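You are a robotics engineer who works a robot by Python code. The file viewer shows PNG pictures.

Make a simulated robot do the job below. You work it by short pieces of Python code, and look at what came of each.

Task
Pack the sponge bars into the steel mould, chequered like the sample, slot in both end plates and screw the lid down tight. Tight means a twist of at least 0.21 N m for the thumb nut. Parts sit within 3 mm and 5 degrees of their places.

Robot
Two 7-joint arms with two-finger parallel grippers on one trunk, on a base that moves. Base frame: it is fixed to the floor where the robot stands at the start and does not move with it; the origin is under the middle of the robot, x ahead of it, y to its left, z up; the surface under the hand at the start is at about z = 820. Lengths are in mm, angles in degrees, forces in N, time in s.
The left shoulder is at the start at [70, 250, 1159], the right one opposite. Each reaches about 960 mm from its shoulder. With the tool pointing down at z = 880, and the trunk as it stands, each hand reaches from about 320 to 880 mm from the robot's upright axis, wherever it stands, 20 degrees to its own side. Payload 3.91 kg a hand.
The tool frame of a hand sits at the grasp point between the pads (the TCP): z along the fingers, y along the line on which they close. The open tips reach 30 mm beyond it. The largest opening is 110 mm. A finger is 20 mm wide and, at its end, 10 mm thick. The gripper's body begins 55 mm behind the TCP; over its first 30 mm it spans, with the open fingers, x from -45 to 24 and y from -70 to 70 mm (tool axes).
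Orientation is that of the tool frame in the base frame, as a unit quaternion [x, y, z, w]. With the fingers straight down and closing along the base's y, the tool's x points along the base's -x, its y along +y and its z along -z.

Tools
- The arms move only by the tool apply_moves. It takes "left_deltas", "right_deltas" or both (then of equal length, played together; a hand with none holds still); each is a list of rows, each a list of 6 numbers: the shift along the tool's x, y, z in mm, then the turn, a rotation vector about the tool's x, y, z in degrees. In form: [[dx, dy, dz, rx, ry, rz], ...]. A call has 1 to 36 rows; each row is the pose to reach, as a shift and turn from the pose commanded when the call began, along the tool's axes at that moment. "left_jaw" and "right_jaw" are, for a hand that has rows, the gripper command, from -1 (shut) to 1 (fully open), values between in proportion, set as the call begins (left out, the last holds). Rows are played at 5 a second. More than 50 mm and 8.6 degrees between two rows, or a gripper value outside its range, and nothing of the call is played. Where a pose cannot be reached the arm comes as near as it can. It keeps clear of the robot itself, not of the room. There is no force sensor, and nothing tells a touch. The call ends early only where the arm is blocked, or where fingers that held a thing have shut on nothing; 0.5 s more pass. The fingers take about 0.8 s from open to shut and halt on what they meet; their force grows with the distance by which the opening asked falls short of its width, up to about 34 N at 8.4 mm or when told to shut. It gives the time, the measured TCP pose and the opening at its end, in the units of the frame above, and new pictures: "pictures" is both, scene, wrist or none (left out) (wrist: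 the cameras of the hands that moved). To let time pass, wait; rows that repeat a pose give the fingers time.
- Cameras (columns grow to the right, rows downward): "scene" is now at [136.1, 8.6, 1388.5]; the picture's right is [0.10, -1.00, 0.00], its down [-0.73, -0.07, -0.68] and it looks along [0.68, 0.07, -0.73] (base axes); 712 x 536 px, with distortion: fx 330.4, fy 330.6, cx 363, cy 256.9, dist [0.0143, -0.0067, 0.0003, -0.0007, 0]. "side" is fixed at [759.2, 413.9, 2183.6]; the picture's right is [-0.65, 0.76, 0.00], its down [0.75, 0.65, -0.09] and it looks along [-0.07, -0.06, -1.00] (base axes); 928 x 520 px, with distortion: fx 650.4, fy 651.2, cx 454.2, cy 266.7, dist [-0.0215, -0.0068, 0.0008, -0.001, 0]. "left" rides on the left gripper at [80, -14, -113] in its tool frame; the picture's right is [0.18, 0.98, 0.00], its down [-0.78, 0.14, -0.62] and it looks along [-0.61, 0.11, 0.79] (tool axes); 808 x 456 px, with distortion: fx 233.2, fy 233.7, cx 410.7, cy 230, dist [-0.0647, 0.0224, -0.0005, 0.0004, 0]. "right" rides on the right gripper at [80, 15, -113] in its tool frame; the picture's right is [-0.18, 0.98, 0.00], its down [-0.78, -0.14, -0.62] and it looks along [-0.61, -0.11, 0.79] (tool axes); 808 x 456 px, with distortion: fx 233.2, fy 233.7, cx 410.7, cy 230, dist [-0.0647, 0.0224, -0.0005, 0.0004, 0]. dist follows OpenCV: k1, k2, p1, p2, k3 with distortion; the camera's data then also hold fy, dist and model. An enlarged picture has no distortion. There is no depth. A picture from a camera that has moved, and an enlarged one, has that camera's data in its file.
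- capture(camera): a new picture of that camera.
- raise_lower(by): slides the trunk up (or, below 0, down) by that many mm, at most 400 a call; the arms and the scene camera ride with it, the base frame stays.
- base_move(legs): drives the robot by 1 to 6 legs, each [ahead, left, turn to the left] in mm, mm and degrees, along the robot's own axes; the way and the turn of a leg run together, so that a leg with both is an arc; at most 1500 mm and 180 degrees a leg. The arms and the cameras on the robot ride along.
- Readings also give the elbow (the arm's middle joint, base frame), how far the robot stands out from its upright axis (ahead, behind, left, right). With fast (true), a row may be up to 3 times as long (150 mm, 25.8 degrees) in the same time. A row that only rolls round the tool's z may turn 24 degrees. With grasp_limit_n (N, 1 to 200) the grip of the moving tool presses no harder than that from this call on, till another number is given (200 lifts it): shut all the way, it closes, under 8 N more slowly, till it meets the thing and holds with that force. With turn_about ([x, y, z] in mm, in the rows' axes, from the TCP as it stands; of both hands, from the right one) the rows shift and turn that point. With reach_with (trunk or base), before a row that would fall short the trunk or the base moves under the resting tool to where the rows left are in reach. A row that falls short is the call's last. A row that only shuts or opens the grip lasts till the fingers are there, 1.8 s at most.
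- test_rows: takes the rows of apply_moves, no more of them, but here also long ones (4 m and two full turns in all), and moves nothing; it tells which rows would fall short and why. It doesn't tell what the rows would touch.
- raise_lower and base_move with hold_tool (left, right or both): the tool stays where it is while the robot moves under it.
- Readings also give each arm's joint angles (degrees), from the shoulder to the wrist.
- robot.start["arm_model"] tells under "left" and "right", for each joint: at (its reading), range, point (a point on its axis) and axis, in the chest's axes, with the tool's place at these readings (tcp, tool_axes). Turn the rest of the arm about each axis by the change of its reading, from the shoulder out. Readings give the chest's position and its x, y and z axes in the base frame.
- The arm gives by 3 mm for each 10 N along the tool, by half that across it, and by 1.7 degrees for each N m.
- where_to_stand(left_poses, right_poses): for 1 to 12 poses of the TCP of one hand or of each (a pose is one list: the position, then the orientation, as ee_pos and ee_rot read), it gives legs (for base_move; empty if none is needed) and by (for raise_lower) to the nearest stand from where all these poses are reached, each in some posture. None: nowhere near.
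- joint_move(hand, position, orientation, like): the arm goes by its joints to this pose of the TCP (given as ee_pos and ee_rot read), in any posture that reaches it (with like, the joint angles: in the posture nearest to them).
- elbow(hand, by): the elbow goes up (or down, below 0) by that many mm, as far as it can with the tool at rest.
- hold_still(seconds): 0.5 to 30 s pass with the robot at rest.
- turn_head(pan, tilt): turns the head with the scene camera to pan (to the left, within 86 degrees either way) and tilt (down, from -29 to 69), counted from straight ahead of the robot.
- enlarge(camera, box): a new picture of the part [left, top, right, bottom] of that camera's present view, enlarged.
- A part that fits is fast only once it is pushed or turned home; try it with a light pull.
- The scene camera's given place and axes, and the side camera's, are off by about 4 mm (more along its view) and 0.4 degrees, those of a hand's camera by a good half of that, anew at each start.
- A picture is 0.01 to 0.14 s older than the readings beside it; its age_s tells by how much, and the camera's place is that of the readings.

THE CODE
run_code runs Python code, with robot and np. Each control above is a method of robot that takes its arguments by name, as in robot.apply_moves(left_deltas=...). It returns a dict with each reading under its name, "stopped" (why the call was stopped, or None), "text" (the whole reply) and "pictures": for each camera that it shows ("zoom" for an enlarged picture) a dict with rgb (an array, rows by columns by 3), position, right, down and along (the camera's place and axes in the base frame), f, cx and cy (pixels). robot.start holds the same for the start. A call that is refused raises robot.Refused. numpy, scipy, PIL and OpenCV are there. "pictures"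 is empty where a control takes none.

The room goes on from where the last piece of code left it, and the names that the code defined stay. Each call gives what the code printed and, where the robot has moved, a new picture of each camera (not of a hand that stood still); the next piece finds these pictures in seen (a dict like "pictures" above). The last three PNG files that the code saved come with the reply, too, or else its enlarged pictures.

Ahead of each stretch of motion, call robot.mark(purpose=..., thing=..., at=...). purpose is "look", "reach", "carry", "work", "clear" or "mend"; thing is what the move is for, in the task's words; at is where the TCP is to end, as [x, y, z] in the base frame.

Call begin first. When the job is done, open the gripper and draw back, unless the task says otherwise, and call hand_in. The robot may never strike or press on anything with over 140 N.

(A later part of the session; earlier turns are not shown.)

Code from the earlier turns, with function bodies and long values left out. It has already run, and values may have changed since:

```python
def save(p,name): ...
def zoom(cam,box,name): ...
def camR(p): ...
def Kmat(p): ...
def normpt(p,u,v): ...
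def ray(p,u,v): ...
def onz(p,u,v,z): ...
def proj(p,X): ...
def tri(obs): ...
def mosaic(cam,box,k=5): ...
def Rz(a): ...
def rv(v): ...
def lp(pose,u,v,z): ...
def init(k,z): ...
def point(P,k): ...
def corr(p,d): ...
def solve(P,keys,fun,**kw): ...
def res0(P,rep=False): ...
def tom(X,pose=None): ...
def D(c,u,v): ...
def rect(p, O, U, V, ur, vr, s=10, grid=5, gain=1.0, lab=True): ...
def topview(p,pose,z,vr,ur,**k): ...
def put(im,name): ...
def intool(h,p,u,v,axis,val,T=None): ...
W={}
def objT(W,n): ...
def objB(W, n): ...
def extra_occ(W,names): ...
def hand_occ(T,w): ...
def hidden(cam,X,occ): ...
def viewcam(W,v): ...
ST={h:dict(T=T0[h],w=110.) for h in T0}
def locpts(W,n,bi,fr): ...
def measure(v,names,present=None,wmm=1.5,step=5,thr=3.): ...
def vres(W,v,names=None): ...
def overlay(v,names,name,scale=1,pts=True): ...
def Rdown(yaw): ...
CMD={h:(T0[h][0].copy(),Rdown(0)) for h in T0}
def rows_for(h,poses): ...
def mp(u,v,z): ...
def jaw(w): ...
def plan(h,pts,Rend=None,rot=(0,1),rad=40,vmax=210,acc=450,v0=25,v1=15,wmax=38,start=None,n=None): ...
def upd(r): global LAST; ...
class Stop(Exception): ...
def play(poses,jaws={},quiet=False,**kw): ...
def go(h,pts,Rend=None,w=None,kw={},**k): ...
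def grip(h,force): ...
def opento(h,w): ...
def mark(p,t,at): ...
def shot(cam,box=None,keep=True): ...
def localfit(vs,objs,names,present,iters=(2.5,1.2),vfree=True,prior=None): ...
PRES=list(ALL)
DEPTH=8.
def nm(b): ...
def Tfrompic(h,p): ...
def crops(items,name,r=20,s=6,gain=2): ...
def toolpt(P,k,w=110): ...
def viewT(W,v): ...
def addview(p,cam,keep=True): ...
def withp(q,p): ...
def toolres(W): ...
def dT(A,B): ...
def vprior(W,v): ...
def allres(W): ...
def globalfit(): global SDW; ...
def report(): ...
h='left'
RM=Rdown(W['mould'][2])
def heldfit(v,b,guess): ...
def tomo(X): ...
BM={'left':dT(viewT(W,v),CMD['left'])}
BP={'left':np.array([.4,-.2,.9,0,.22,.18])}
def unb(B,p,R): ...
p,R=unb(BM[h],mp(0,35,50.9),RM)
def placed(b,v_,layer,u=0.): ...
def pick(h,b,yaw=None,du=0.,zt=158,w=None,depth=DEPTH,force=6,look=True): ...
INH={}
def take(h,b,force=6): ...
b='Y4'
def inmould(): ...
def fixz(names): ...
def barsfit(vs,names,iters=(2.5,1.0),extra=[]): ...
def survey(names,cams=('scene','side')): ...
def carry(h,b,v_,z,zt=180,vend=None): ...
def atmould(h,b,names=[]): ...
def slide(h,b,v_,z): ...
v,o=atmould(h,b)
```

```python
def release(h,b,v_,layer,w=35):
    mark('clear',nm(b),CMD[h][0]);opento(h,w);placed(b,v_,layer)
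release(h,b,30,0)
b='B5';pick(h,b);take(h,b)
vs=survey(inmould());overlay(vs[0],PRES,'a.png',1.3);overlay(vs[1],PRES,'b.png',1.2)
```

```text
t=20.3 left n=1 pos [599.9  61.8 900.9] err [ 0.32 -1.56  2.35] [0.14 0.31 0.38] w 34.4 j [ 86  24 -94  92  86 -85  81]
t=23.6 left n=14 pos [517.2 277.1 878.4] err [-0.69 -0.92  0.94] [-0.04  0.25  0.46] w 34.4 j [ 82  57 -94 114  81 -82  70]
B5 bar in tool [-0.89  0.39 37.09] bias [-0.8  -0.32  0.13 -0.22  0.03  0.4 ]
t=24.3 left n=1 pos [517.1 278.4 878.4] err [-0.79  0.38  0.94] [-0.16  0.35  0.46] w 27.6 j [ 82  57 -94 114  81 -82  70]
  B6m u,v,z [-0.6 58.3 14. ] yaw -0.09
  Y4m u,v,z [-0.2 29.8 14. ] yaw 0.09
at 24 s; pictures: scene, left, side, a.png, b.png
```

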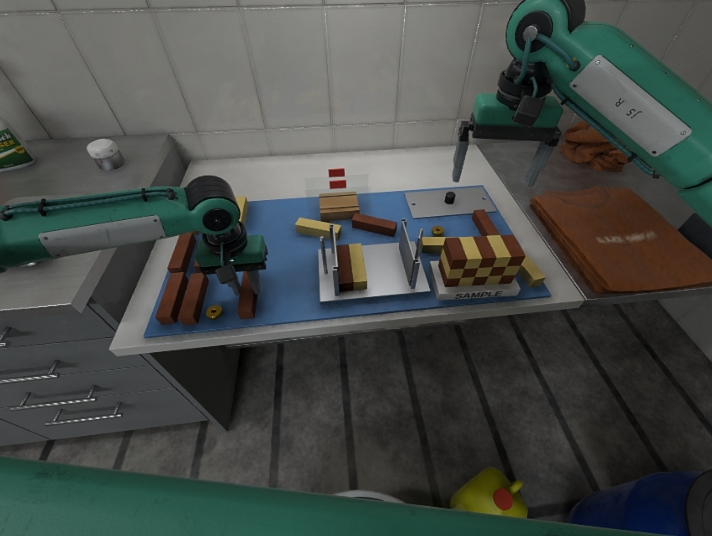

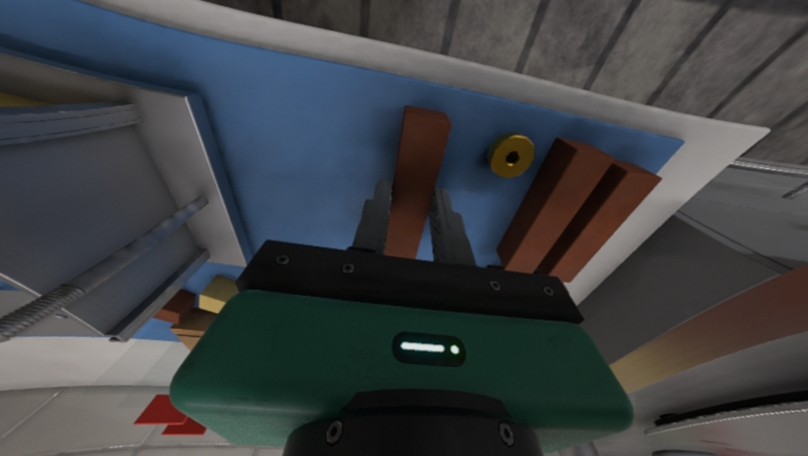

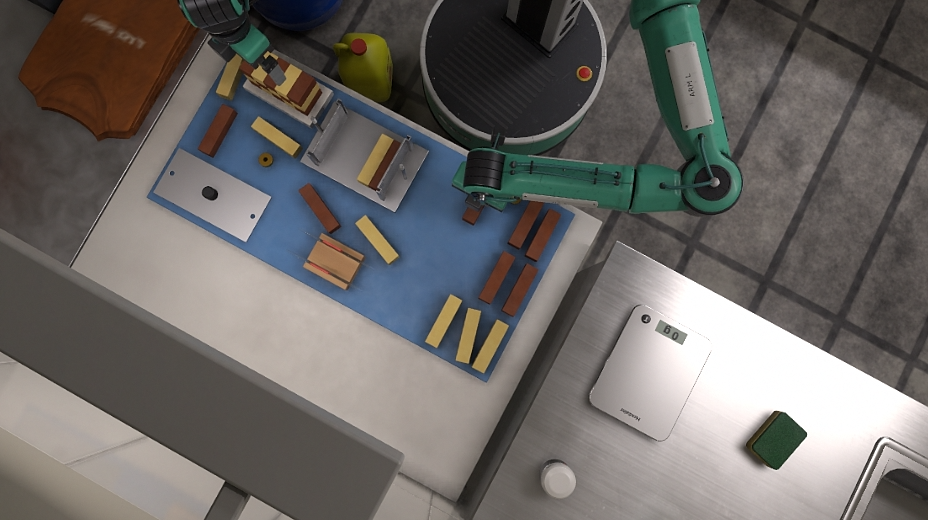

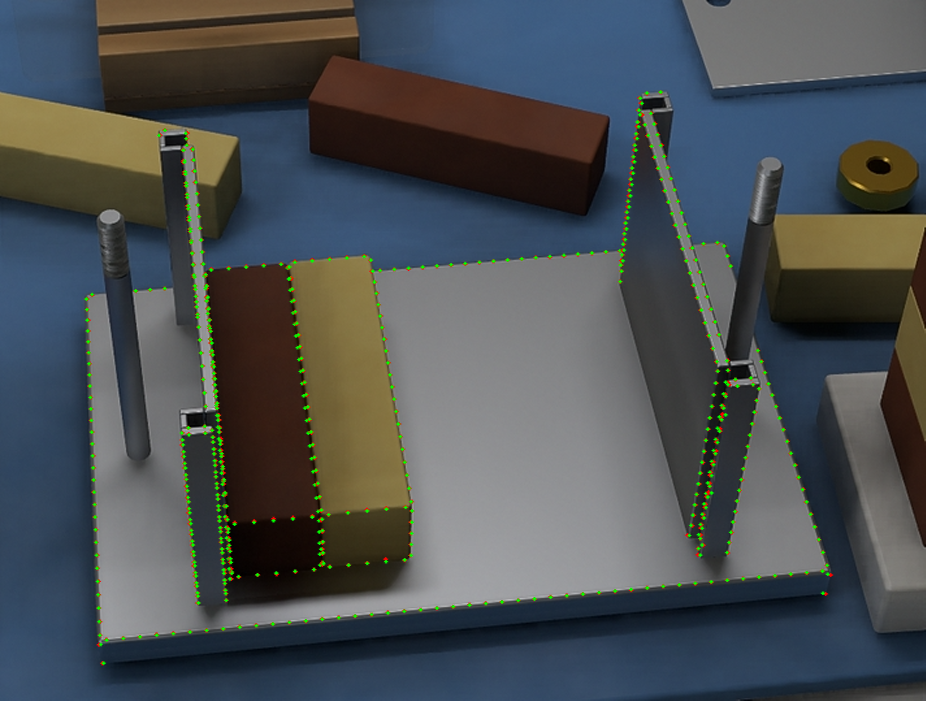

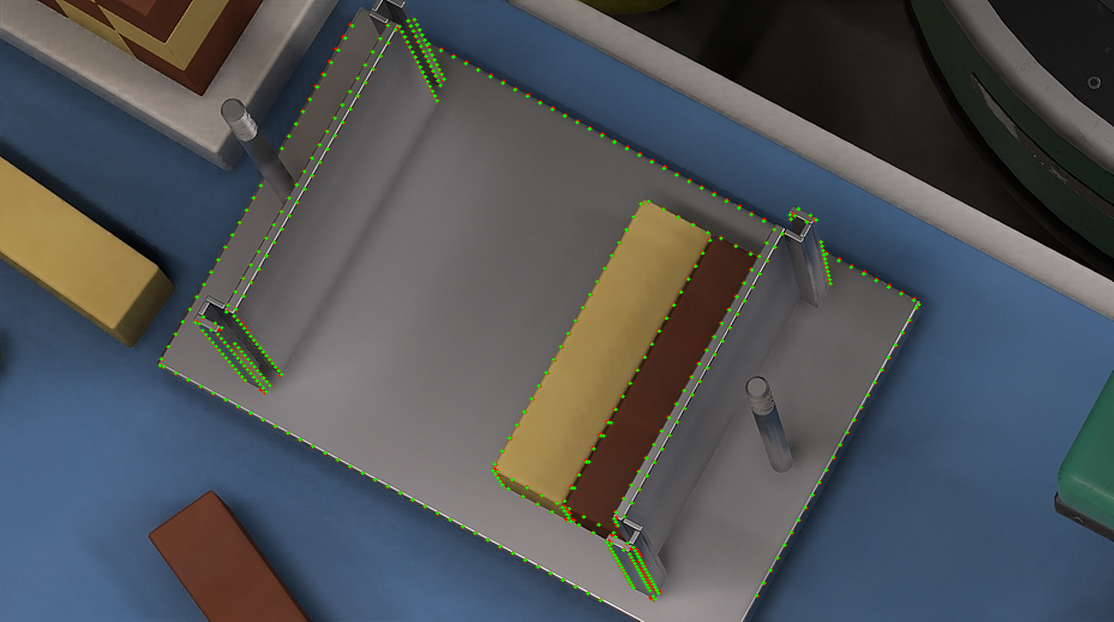

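```python
def wallbar(h,b,v_,layer,w=35):
    carry(h,b,v_,28*layer+14+INH[h][2]+.9);v,o=atmould(h,b)
    x=tomo(W[b+'h'][:3]);assert abs(x[0])<1.6 and abs(x[1]-v_)<2,x
    release(h,b,x[1],layer,w)
wallbar(h,b,-35.5,0)
b='Y3';BP[h]=np.array([0,.2,-1.5,-.15,.1,.25]);pick(h,b);take(h,b,8)
vs=survey(inmould())
```

```text
t=28.1 left n=17 pos [614.   -1.3 892.6] err [ 0.83 -0.52  1.65] [0.09 0.4  0.61] w 27.6 j [ 86  15 -94  84  86 -84  82]
held [-0.83 -0.45 37.38] bar at [ -0.48 -36.02  14.8 ] [0.3  0.12 0.08] tcp [ -1.36 -35.64  52.18] bias [ 0.75 -0.4   1.37  0.12  0.11  0.45]
t=28.7 left n=1 pos [613.9  -0.8 892.4] err [ 0.73 -0.02  1.45] [ 0.09  0.4  -0.08] w 34.8 j [ 86  15 -94  84  86 -84  81]
t=32.9 left n=19 pos [760.2 388.7 879.8] err [0.   2.08 1.8 ] [-0.16  0.21  0.31] w 34.8 j [ 84  37 -91  54  89 -83  30]
Y3 bar in tool [-0.18 -1.49 37.07] bias [-0.43  1.53 -0.43 -0.01  0.2   0.33]
t=33.9 left n=1 pos [759.1 386.8 878.6] err [-1.1   0.18  0.6 ] [-0.17  0.33  0.31] w 27.6 j [ 84  37 -91  54  89 -83  30]
  B6m u,v,z [-0.6 58.3 14. ] yaw -0.01
  Y4m u,v,z [-0.2 29.7 14. ] yaw 0.06
  B5m u,v,z [ -0.6 -35.9  14. ] yaw -0.03
at 34 s; pictures: scene, left, side, 115_zoom.png, 117_zoom.png, 118_zoom.png
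```

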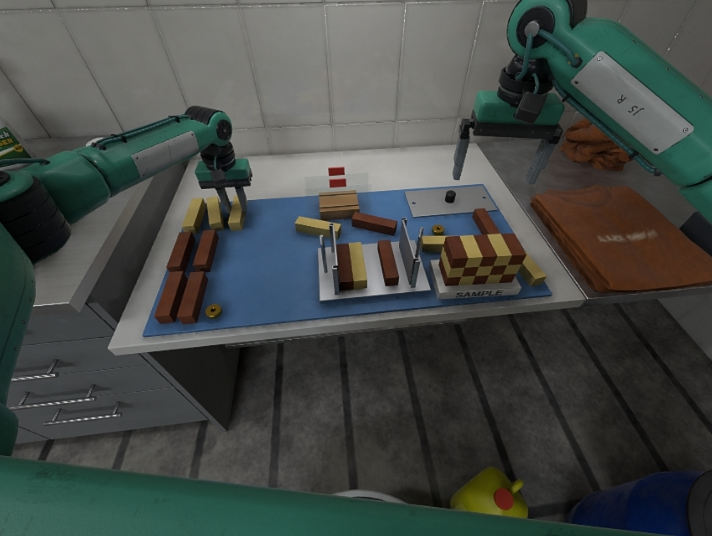

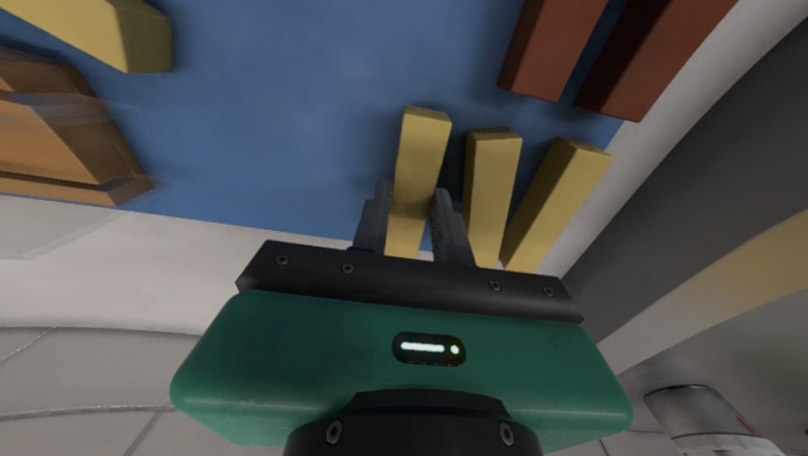

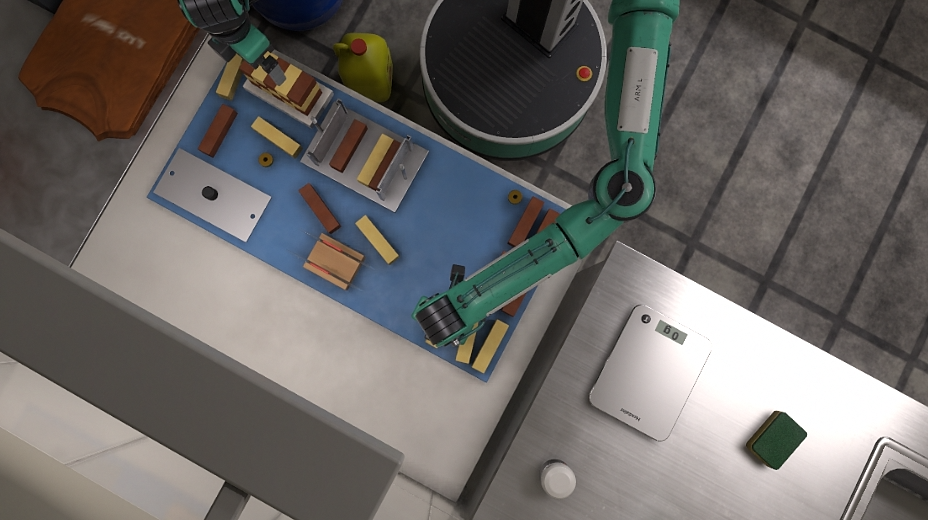

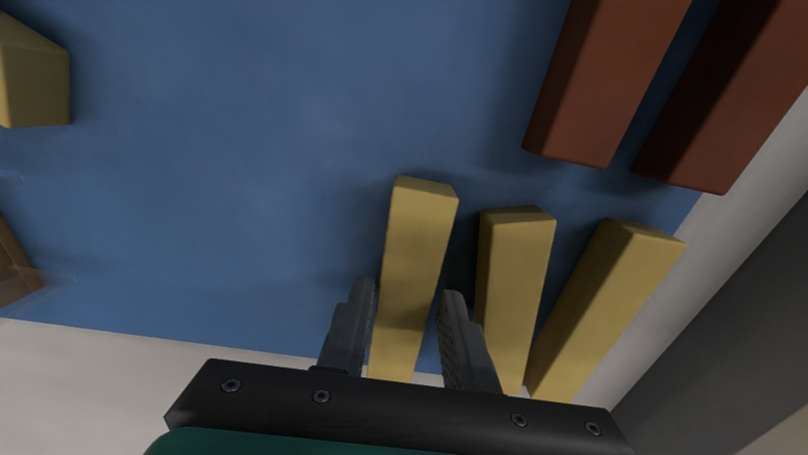

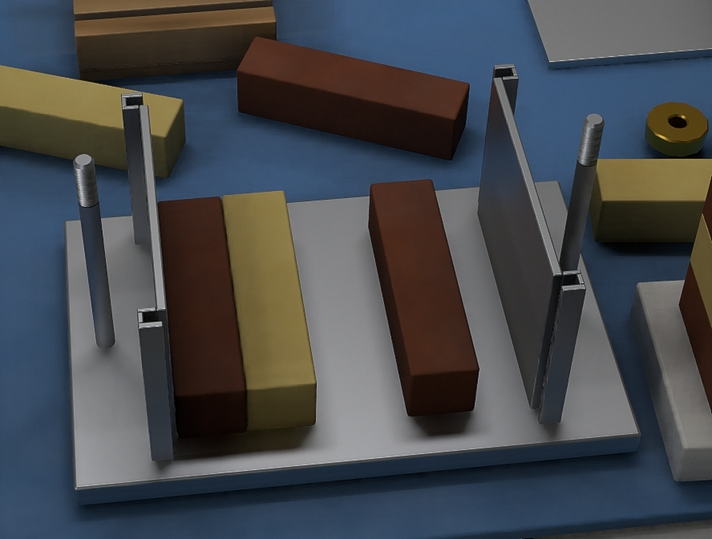

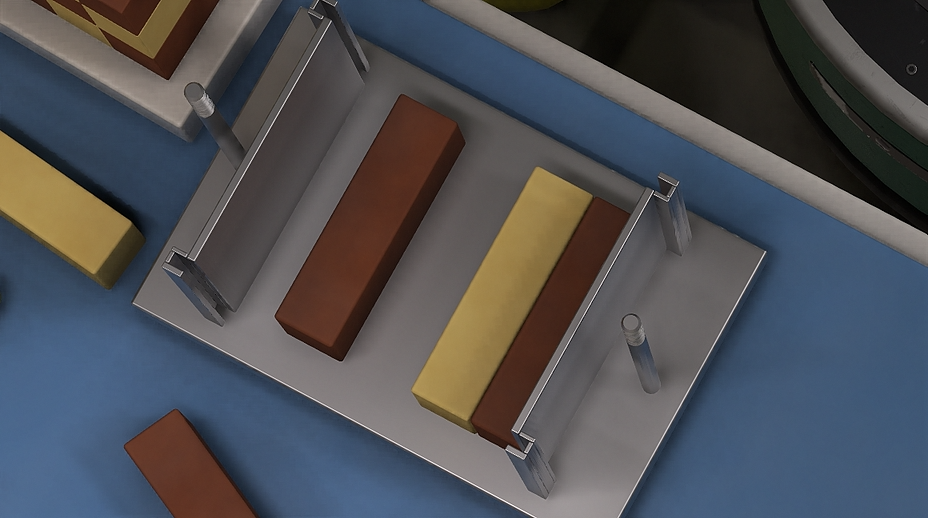

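```python
def pushbar(h,b,wb,layer,v_in,w=35):
    s=np.sign(tomo(W[wb][:3])[1]);carry(h,b,v_in,28*layer+60,vend=s*29.9);v,o=atmould(h,b)
    assert abs(o[0]-INH[h][0])<1.5 and abs(o[2]-INH[h][2])<3.5 and abs(W[b+'h'][4])<3,o
    slide(h,b,s*29.9,28*layer+59.3);x=tomo(W[wb][:3]);W[wb][:3]=mp(x[0],s*58,x[2])
    v,o=atmould(h,b);x=tomo(W[b+'h'][:3]);assert abs(x[0])<1.6 and abs(x[1]-s*29.9)<1.1,x
    release(h,b,x[1],layer,w)
pushbar(h,b,'B5m',0,-3.1)
b='B4';BP[h]=np.array([-.5,.5,-.4,-.15,.1,.3]);pick(h,b);take(h,b,8)
vs=survey(inmould())
```

```text
t=38.3 left n=19 pos [608.2  30.8 900.1] err [ 0.86 -0.46  1.33] [-0.13  0.32  0.57] w 27.6 j [ 86  20 -94  88  86 -84  81]
held [-0.8   0.01 37.18] bar at [ 0.84 -3.02 22.29] [ 0.02 -0.1   0.06] tcp [ 0.03 -2.92 59.47] bias [ 0.91 -0.18  0.84 -0.05  0.05  0.49]
t=40.1 left n=4 pos [613.7   5.2 900.7] err [0.77 0.34 2.09] [-0.19  0.27  0.15] w 27.6 j [ 86  16 -94  85  86 -84  81]
held [-1.12  0.06 39.19] bar at [  1.33 -29.16  20.35] [ 0.21  0.14 -0.35] tcp [  0.27 -29.13  59.55] bias [ 1.18  0.67  1.09 -0.2   0.11  0.06]
t=40.7 left n=1 pos [613.5   5.6 900.5] err [0.57 0.74 1.89] [-0.19  0.27  0.15] w 34.4 j [ 86  16 -94  85  86 -84  81]
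t=45.5 left n=18 pos [622.3 411.6 877.5] err [0.17 0.58 0.6 ] [-0.29  0.32  0.28] w 34.4 j [ 84  59 -94  89  87 -81  43]
B4 bar in tool [-0.39 -0.71 36.14] bias [-1.04  1.15 -0.27 -0.21  0.09  0.34]
t=47.3 left n=1 pos [622.1 411.2 877.5] err [-0.03  0.18  0.6 ] [-0.3   0.43  0.28] w 27.6 j [ 84  59 -94  89  87 -81  43]
  B6m u,v,z [-0.7 58.3 14. ] yaw -0.12
  Y4m u,v,z [-0.2 29.7 14. ] yaw 0.06
  B5m u,v,z [ -0.4 -57.2  14. ] yaw -0.42
  Y3m u,v,z [  0.9 -29.4  14. ] yaw -0.43
at 47 s; pictures: scene, left, side, 126_zoom.png, 128_zoom.png, 129_zoom.png
```

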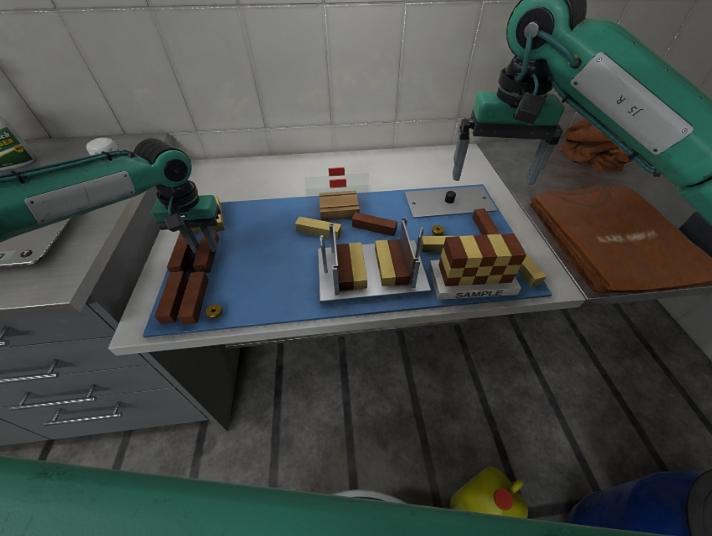

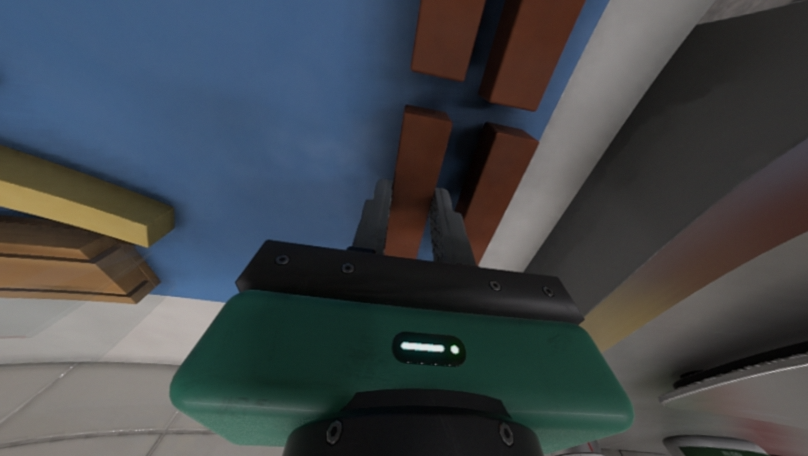

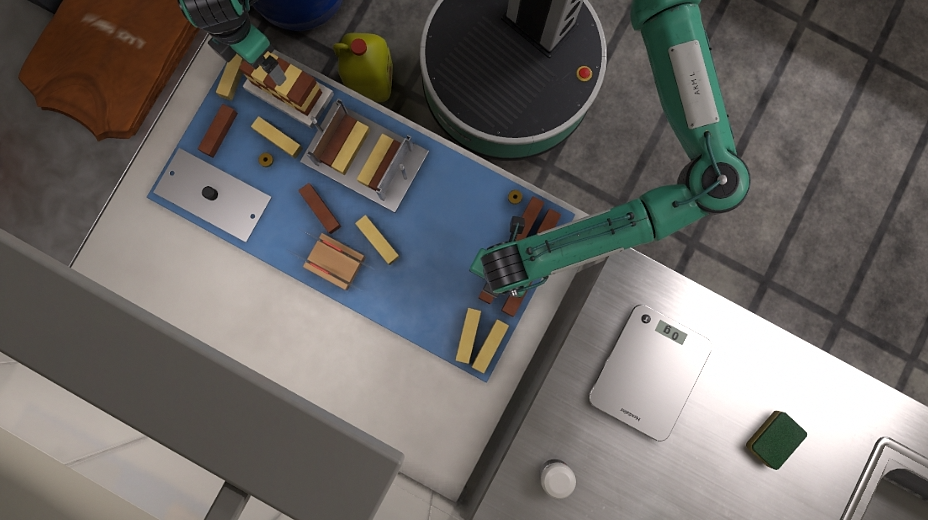

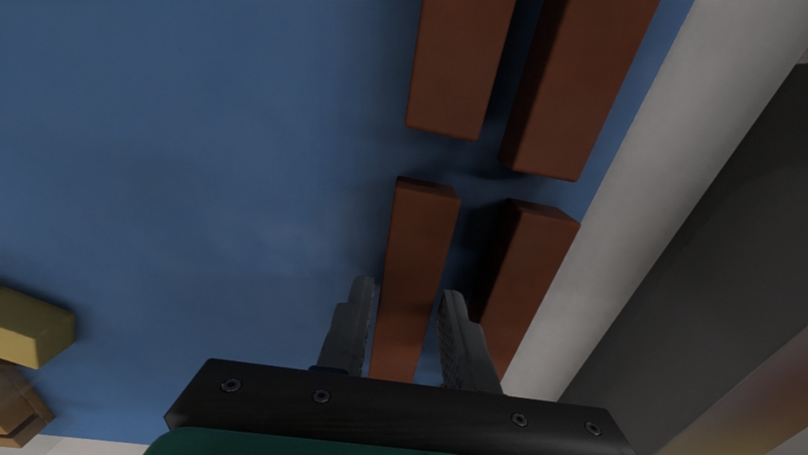

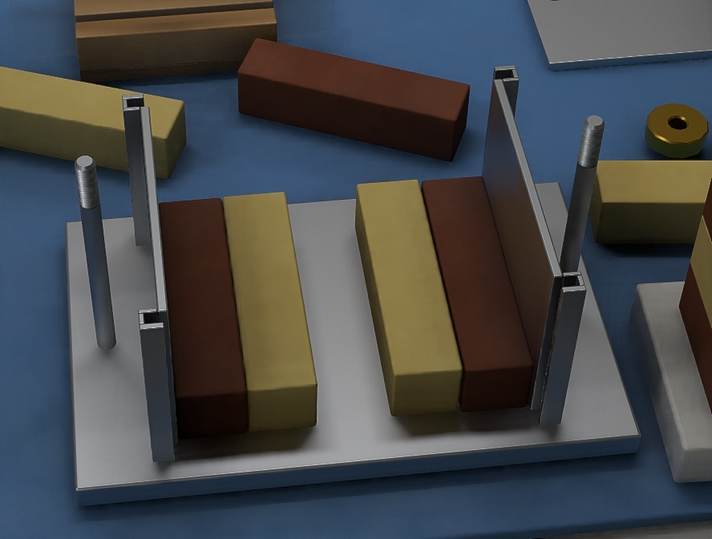

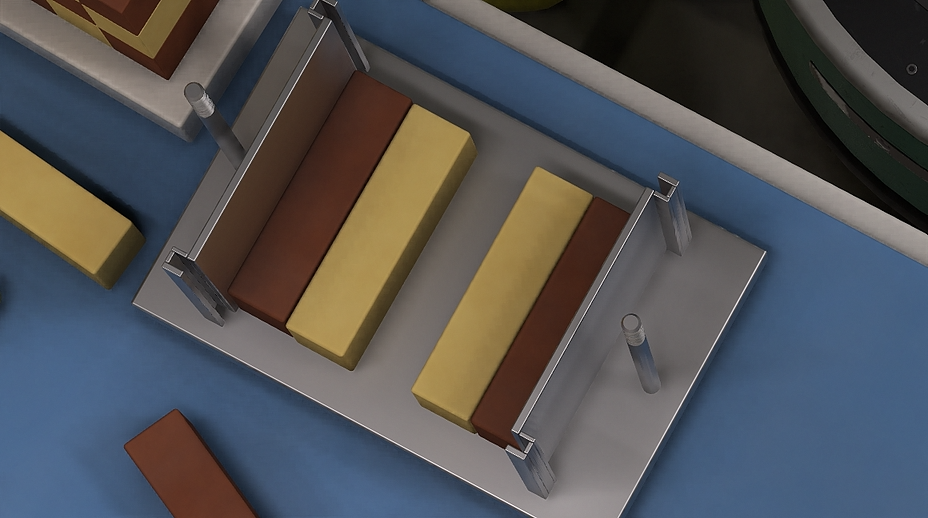

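```python
def midbar(h,b,layer,v_,w=35):
    carry(h,b,v_,28*layer+28+6+14+INH[h][2]);v,o=atmould(h,b)
    assert abs(o[0]-INH[h][0])<1.5 and abs(o[2]-INH[h][2])<3.5 and abs(W[b+'h'][4])<3 and abs(o[1])<.8,o
    INH[h][0]=(INH[h][0]+o[0])/2
    slide(h,b,v_,28*layer+59.2);v,o=atmould(h,b);x=tomo(W[b+'h'][:3]);assert abs(x[0])<1.6 and x[2]<28*layer+28,x
    release(h,b,x[1],layer,w)
BM[h]=np.array([1.1,-.3,.85,-.15,.1,.4])
midbar(h,b,0,.15)
b='Y2';BP[h]=np.array([-.7,1.6,-.5,-.1,.15,.33]);pick(h,b,depth=9);take(h,b,8)
vs=survey(inmould())
```

```text
t=51.8 left n=18 pos [606.6  32.9 923.8] err [ 0.52 -1.38  0.37] [-0.3   0.43  0.41] w 27.6 j [ 88  20 -93  89  88 -86  81]
held [-0.51  0.56 37.97] bar at [-0.24  0.29 45.07] [2.35 0.62 0.12] tcp [-0.68 -0.23 83.04] bias [ 0.89 -0.73 -0.24 -0.23  0.18  0.42]
t=53.0 left n=4 pos [605.2  32.6 901.5] err [-1.03 -2.1   1.91] [-0.38  0.51  0.43] w 27.6 j [ 86  20 -94  89  86 -84  81]
held [ 0.31  0.37 33.54] bar at [-1.17  0.64 26.29] [0.64 0.01 0.02] tcp [-0.84  0.29 59.84] bias [ 0.48 -0.68  0.39 -0.25  0.2   0.38]
t=53.6 left n=1 pos [605.1  33.  901.6] err [-1.13 -1.7   2.01] [-0.25  0.4   0.43] w 34.7 j [ 86  20 -94  89  86 -84  81]
t=58.3 left n=19 pos [749.8 442.4 876.2] err [-0.75 -0.24  0.2 ] [-0.13  0.26  0.39] w 34.7 j [ 84  41 -92  53  90 -82  39]
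Y2 bar in tool [-0.78  1.03 34.92] bias [-0.92  0.29 -0.58 -0.04  0.15  0.35]
t=59.4 left n=1 pos [750.1 442.3 875.7] err [-0.45 -0.34 -0.3 ] [-0.26  0.35  0.39] w 27.6 j [ 84  41 -92  53  90 -82  39]
  B6m u,v,z [-0.6 58.2 14. ] yaw -0.01
  Y4m u,v,z [-0.1 29.7 14. ] yaw 0.02
  B5m u,v,z [ -0.4 -57.2  14. ] yaw -0.51
  Y3m u,v,z [  0.8 -29.4  14. ] yaw -0.43
  B4m u,v,z [-0.8  2.  14. ] yaw 0.04
at 59 s; pictures: scene, left, side, 137_zoom.png, 139_zoom.png, 140_zoom.png
```

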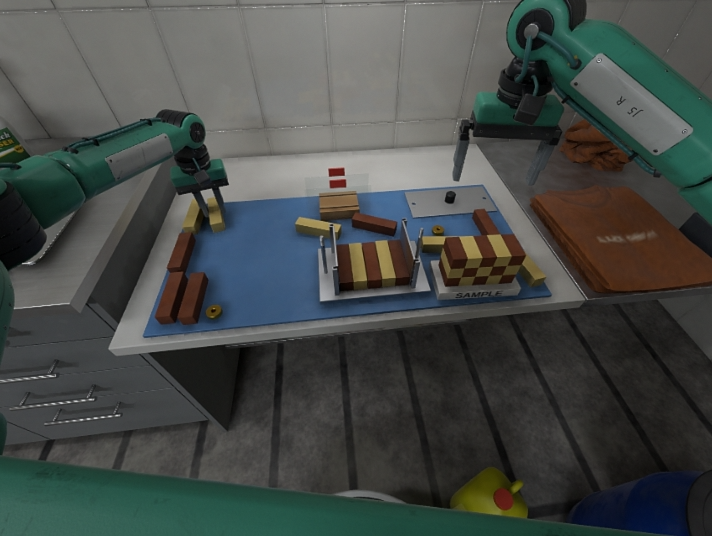

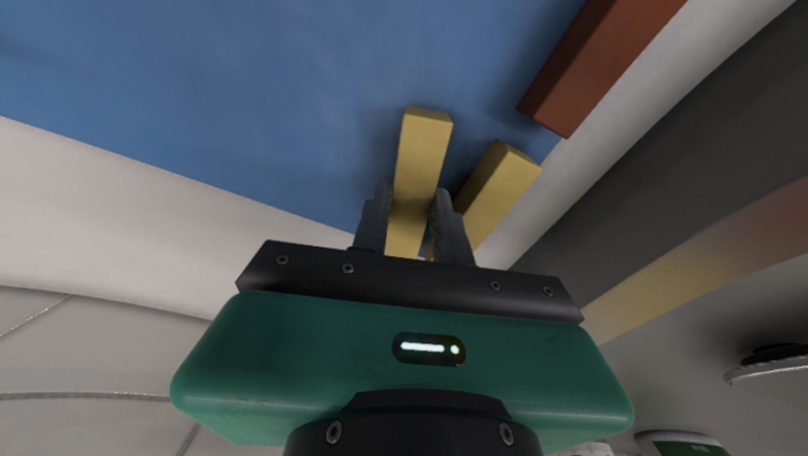

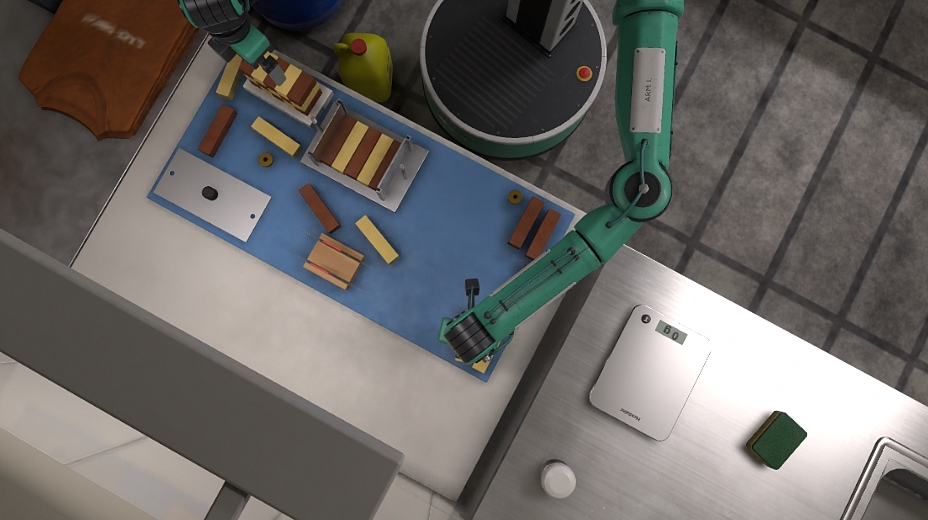

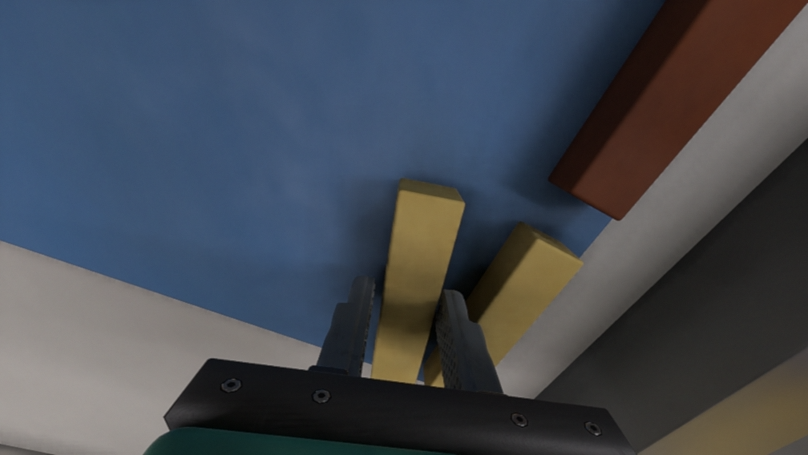

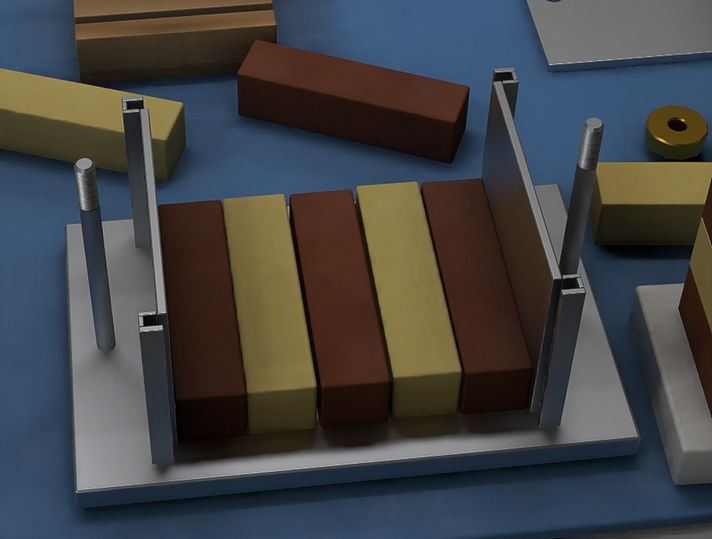

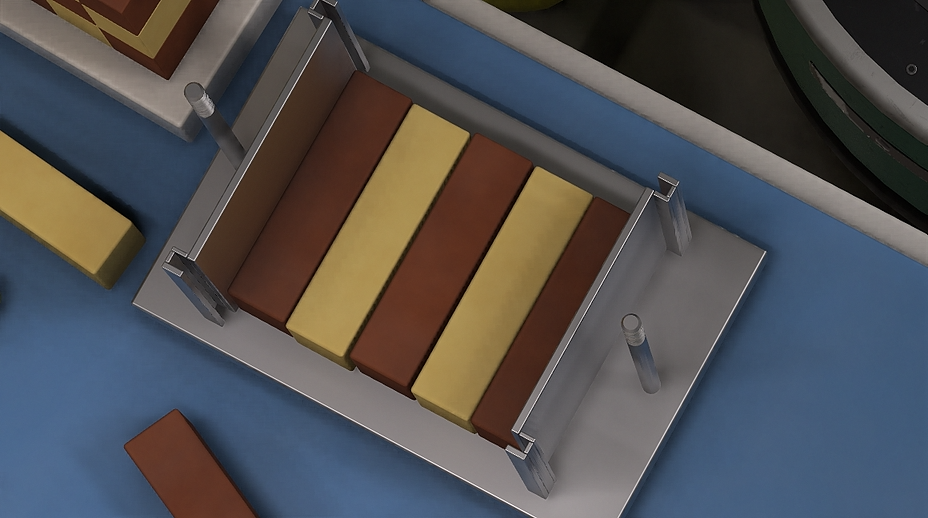

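```python
def front(v,name,zr=(92,-6)):
    t,R=objT(W,'mould');put(rect(viewcam(W,v),t+R@[-55,0,0],R[:,1],[0,0,1],(85,-85),zr,s=7,grid=10,gain=1.9),name)
front(vs[0],'c.png',(40,-6));W['B4m'][:3]=mp(-.8,.4,14)
BM[h]=np.array([1.1,-.3,.4,-.15,.1,.4])
wallbar(h,b,37,1)
b='B3';BP[h]=np.array([-1,1.1,-.3,-.2,.1,.33]);pick(h,b,depth=8.5);take(h,b,8)
vs=survey(['Y2m']);front(vs[0],'a.png');save(vs[1]['p'],'b.png')
```

```text
t=64.4 left n=19 pos [599.7  69.4 918.5] err [ 1.91 -0.79  0.94] [0.07 0.24 0.52] w 27.6 j [ 88  26 -94  94  87 -86  81]
held [-0.17 -0.36 32.37] bar at [-0.35 36.63 45.69] [ 0.8  -0.52 -0.2 ] tcp [-0.57 36.9  78.06] bias [ 1.33 -0.36  0.65  0.03  0.05  0.4 ]
t=65.0 left n=1 pos [599.9  69.2 918.9] err [ 2.11 -0.99  1.34] [0.05 0.35 0.52] w 34.4 j [ 88  26 -94  94  87 -86  81]
t=69.7 left n=18 pos [612.1 463.4 877.5] err [1.11 0.24 1.2 ] [-0.11  0.34  0.41] w 34.4 j [ 83  63 -94  88  87 -80  38]
B3 bar in tool [ 0.17  1.19 35.74] bias [-0.49 -0.08 -0.06 -0.11  0.24  0.44]
t=70.7 left n=1 pos [610.1 462.6 877.5] err [-0.89 -0.56  1.2 ] [-0.31  0.09  0.29] w 27.3 j [ 83  63 -93  88  87 -80  38]
  Y2m u,v,z [-0.  36.8 42. ] yaw -0.04
at 71 s; pictures: scene, left, side, c.png, a.png, b.png
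```

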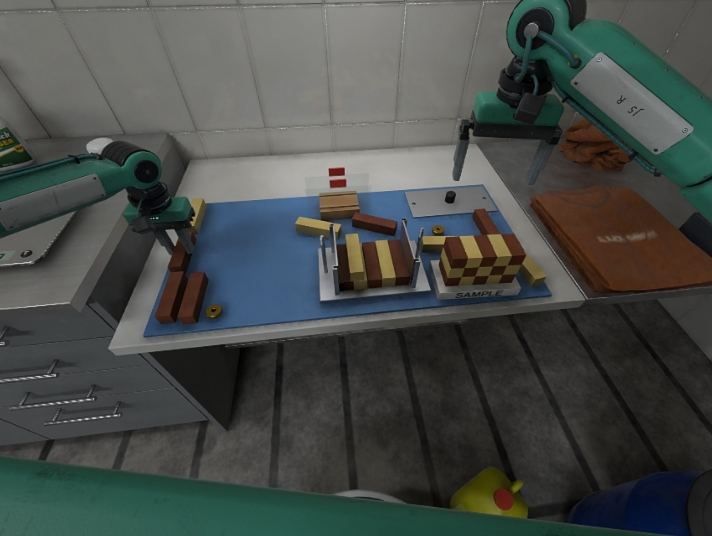

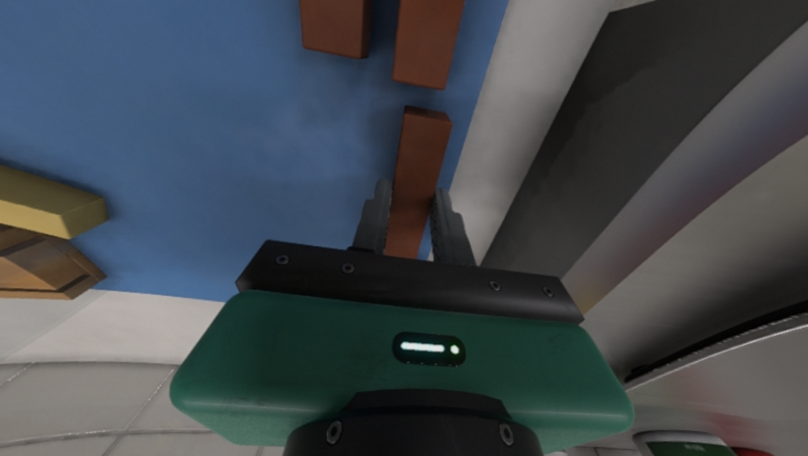

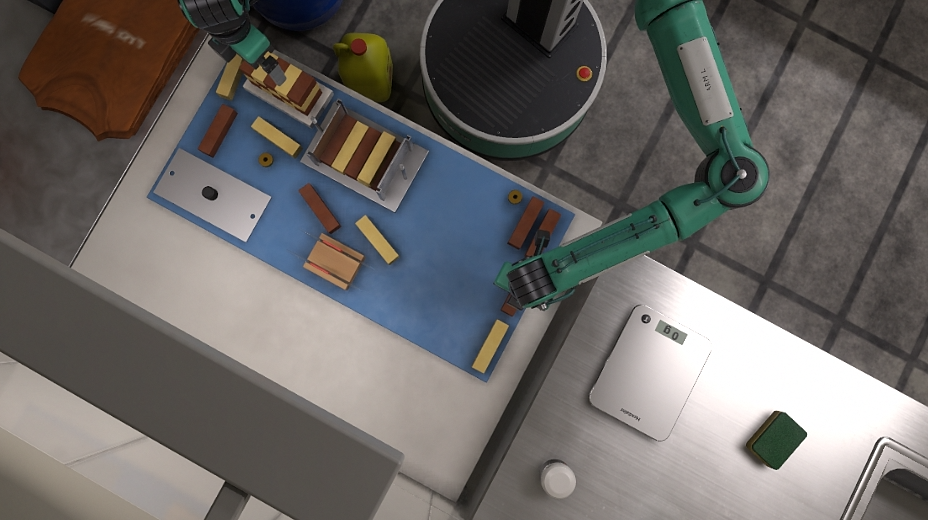

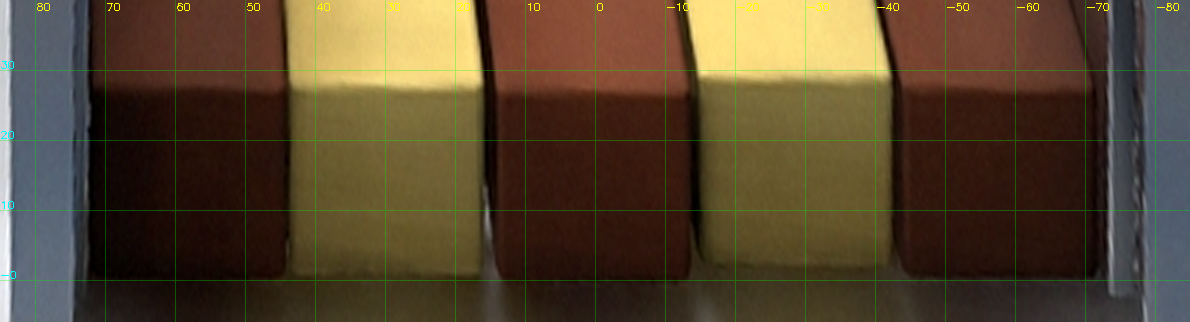

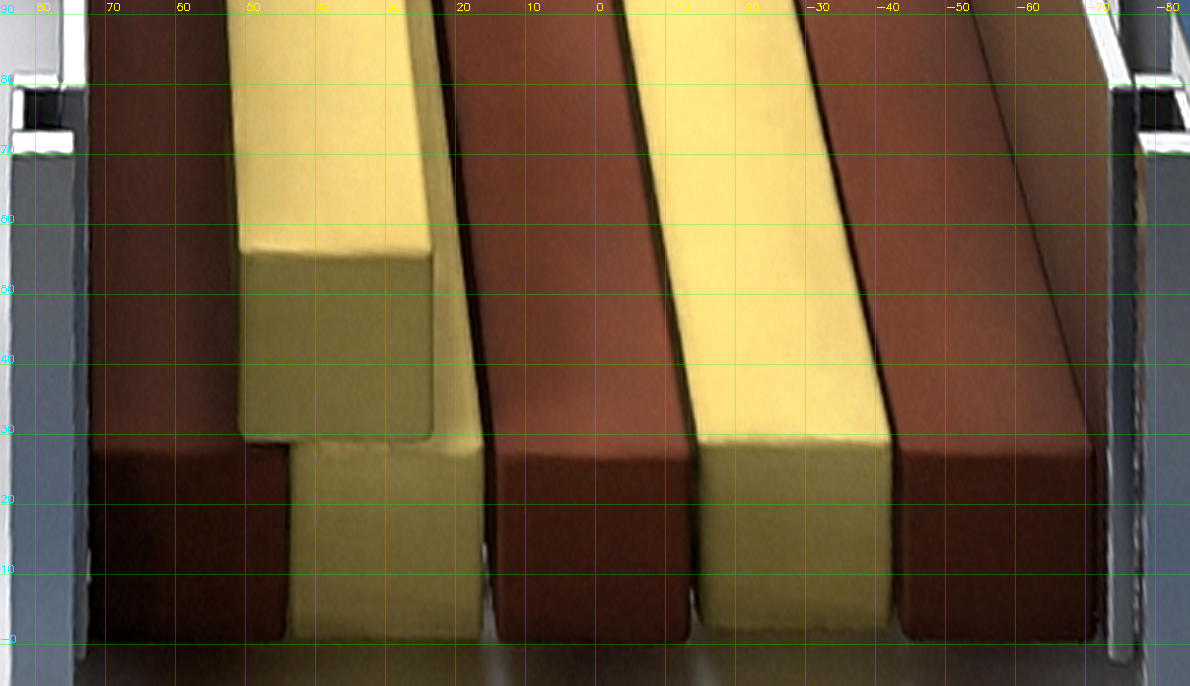

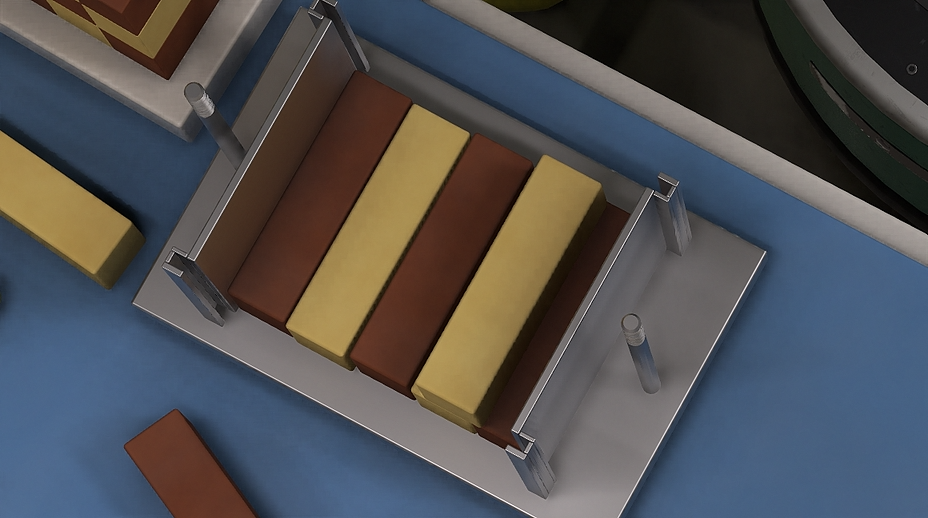

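```python
def heldfit(v,b,guess):
    t,R=viewT(W,v);n=b+'h';W[n]=np.r_[t+R@guess,0,0,np.degrees(np.arctan2(-R[1,0],-R[0,0]))];x0=W[n].copy()
    for wmm in(2.5,1.):
        measure(v,[n],PRES,wmm=wmm,step=3)
        Q,sd,s=solve(W,[n],lambda Q:np.r_[vres(Q,v,[n]),(Q[n]-x0)/[2,2,.4,.5,2,.5]],max_nfev=20);W.update(Q)
    v['held']=(n,v['obs'].pop(n));return R.T@(W[n][:3]-t)
pushbar(h,b,'Y2m',1,4.5)
b='Y1';BP[h]=np.array([-.8,.7,-.55,-.05,.15,.35]);pick(h,b,depth=9);take(h,b,8)
vs=survey(['Y2m','B3m']);front(vs[0],'a.png');save(vs[1]['p'],'b.png')
```

```text
t=75.6 left n=19 pos [605.7  39.1 929.1] err [0.23 0.39 1.6 ] [-0.1   0.15  0.41] w 27.3 j [ 89  21 -94  90  89 -86  81]
held [-0.54  0.44 35.73] bar at [ 0.15  5.77 52.22] [ 0.06 -0.13  0.54] tcp [-0.43  5.29 87.95] bias [0.57 0.29 0.6  0.1  0.   0.48]
t=76.8 left n=4 pos [600.9  63.8 928.4] err [0.12 0.93 1.55] [-0.03  0.1   0.49] w 27.3 j [ 89  25 -94  93  89 -86  81]
held [-0.44 -0.02 35.65] bar at [ 0.29 29.75 52.21] [-0.13  0.19  0.07] tcp [-0.23 29.78 87.86] bias [ 0.2   0.09  1.15  0.12 -0.13  0.44]
t=77.7 left n=1 pos [600.9  64.  928. ] err [0.12 1.13 1.15] [-0.03  0.1   0.49] w 34.5 j [ 89  25 -94  93  89 -86  81]
t=82.4 left n=19 pos [737.  491.1 875.9] err [-0.7  -0.37 -0.15] [-0.18  0.25  0.34] w 34.5 j [ 83  45 -92  52  90 -82  20]
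Y1 bar in tool [-0.53 -0.6  34.38] bias [-1.39  1.2  -1.16 -0.09  0.26  0.37]
t=83.4 left n=1 pos [736.  491.4 875.4] err [-1.7  -0.07 -0.65] [-0.3   0.35  0.34] w 27.5 j [ 83  45 -92  52  90 -82  20]
  Y2m u,v,z [-0.3 58.4 42. ] yaw 0.13
  B3m u,v,z [ 0.1 30.3 42. ] yaw -0.02
at 83 s; pictures: scene, left, side, a.png, b.png
```

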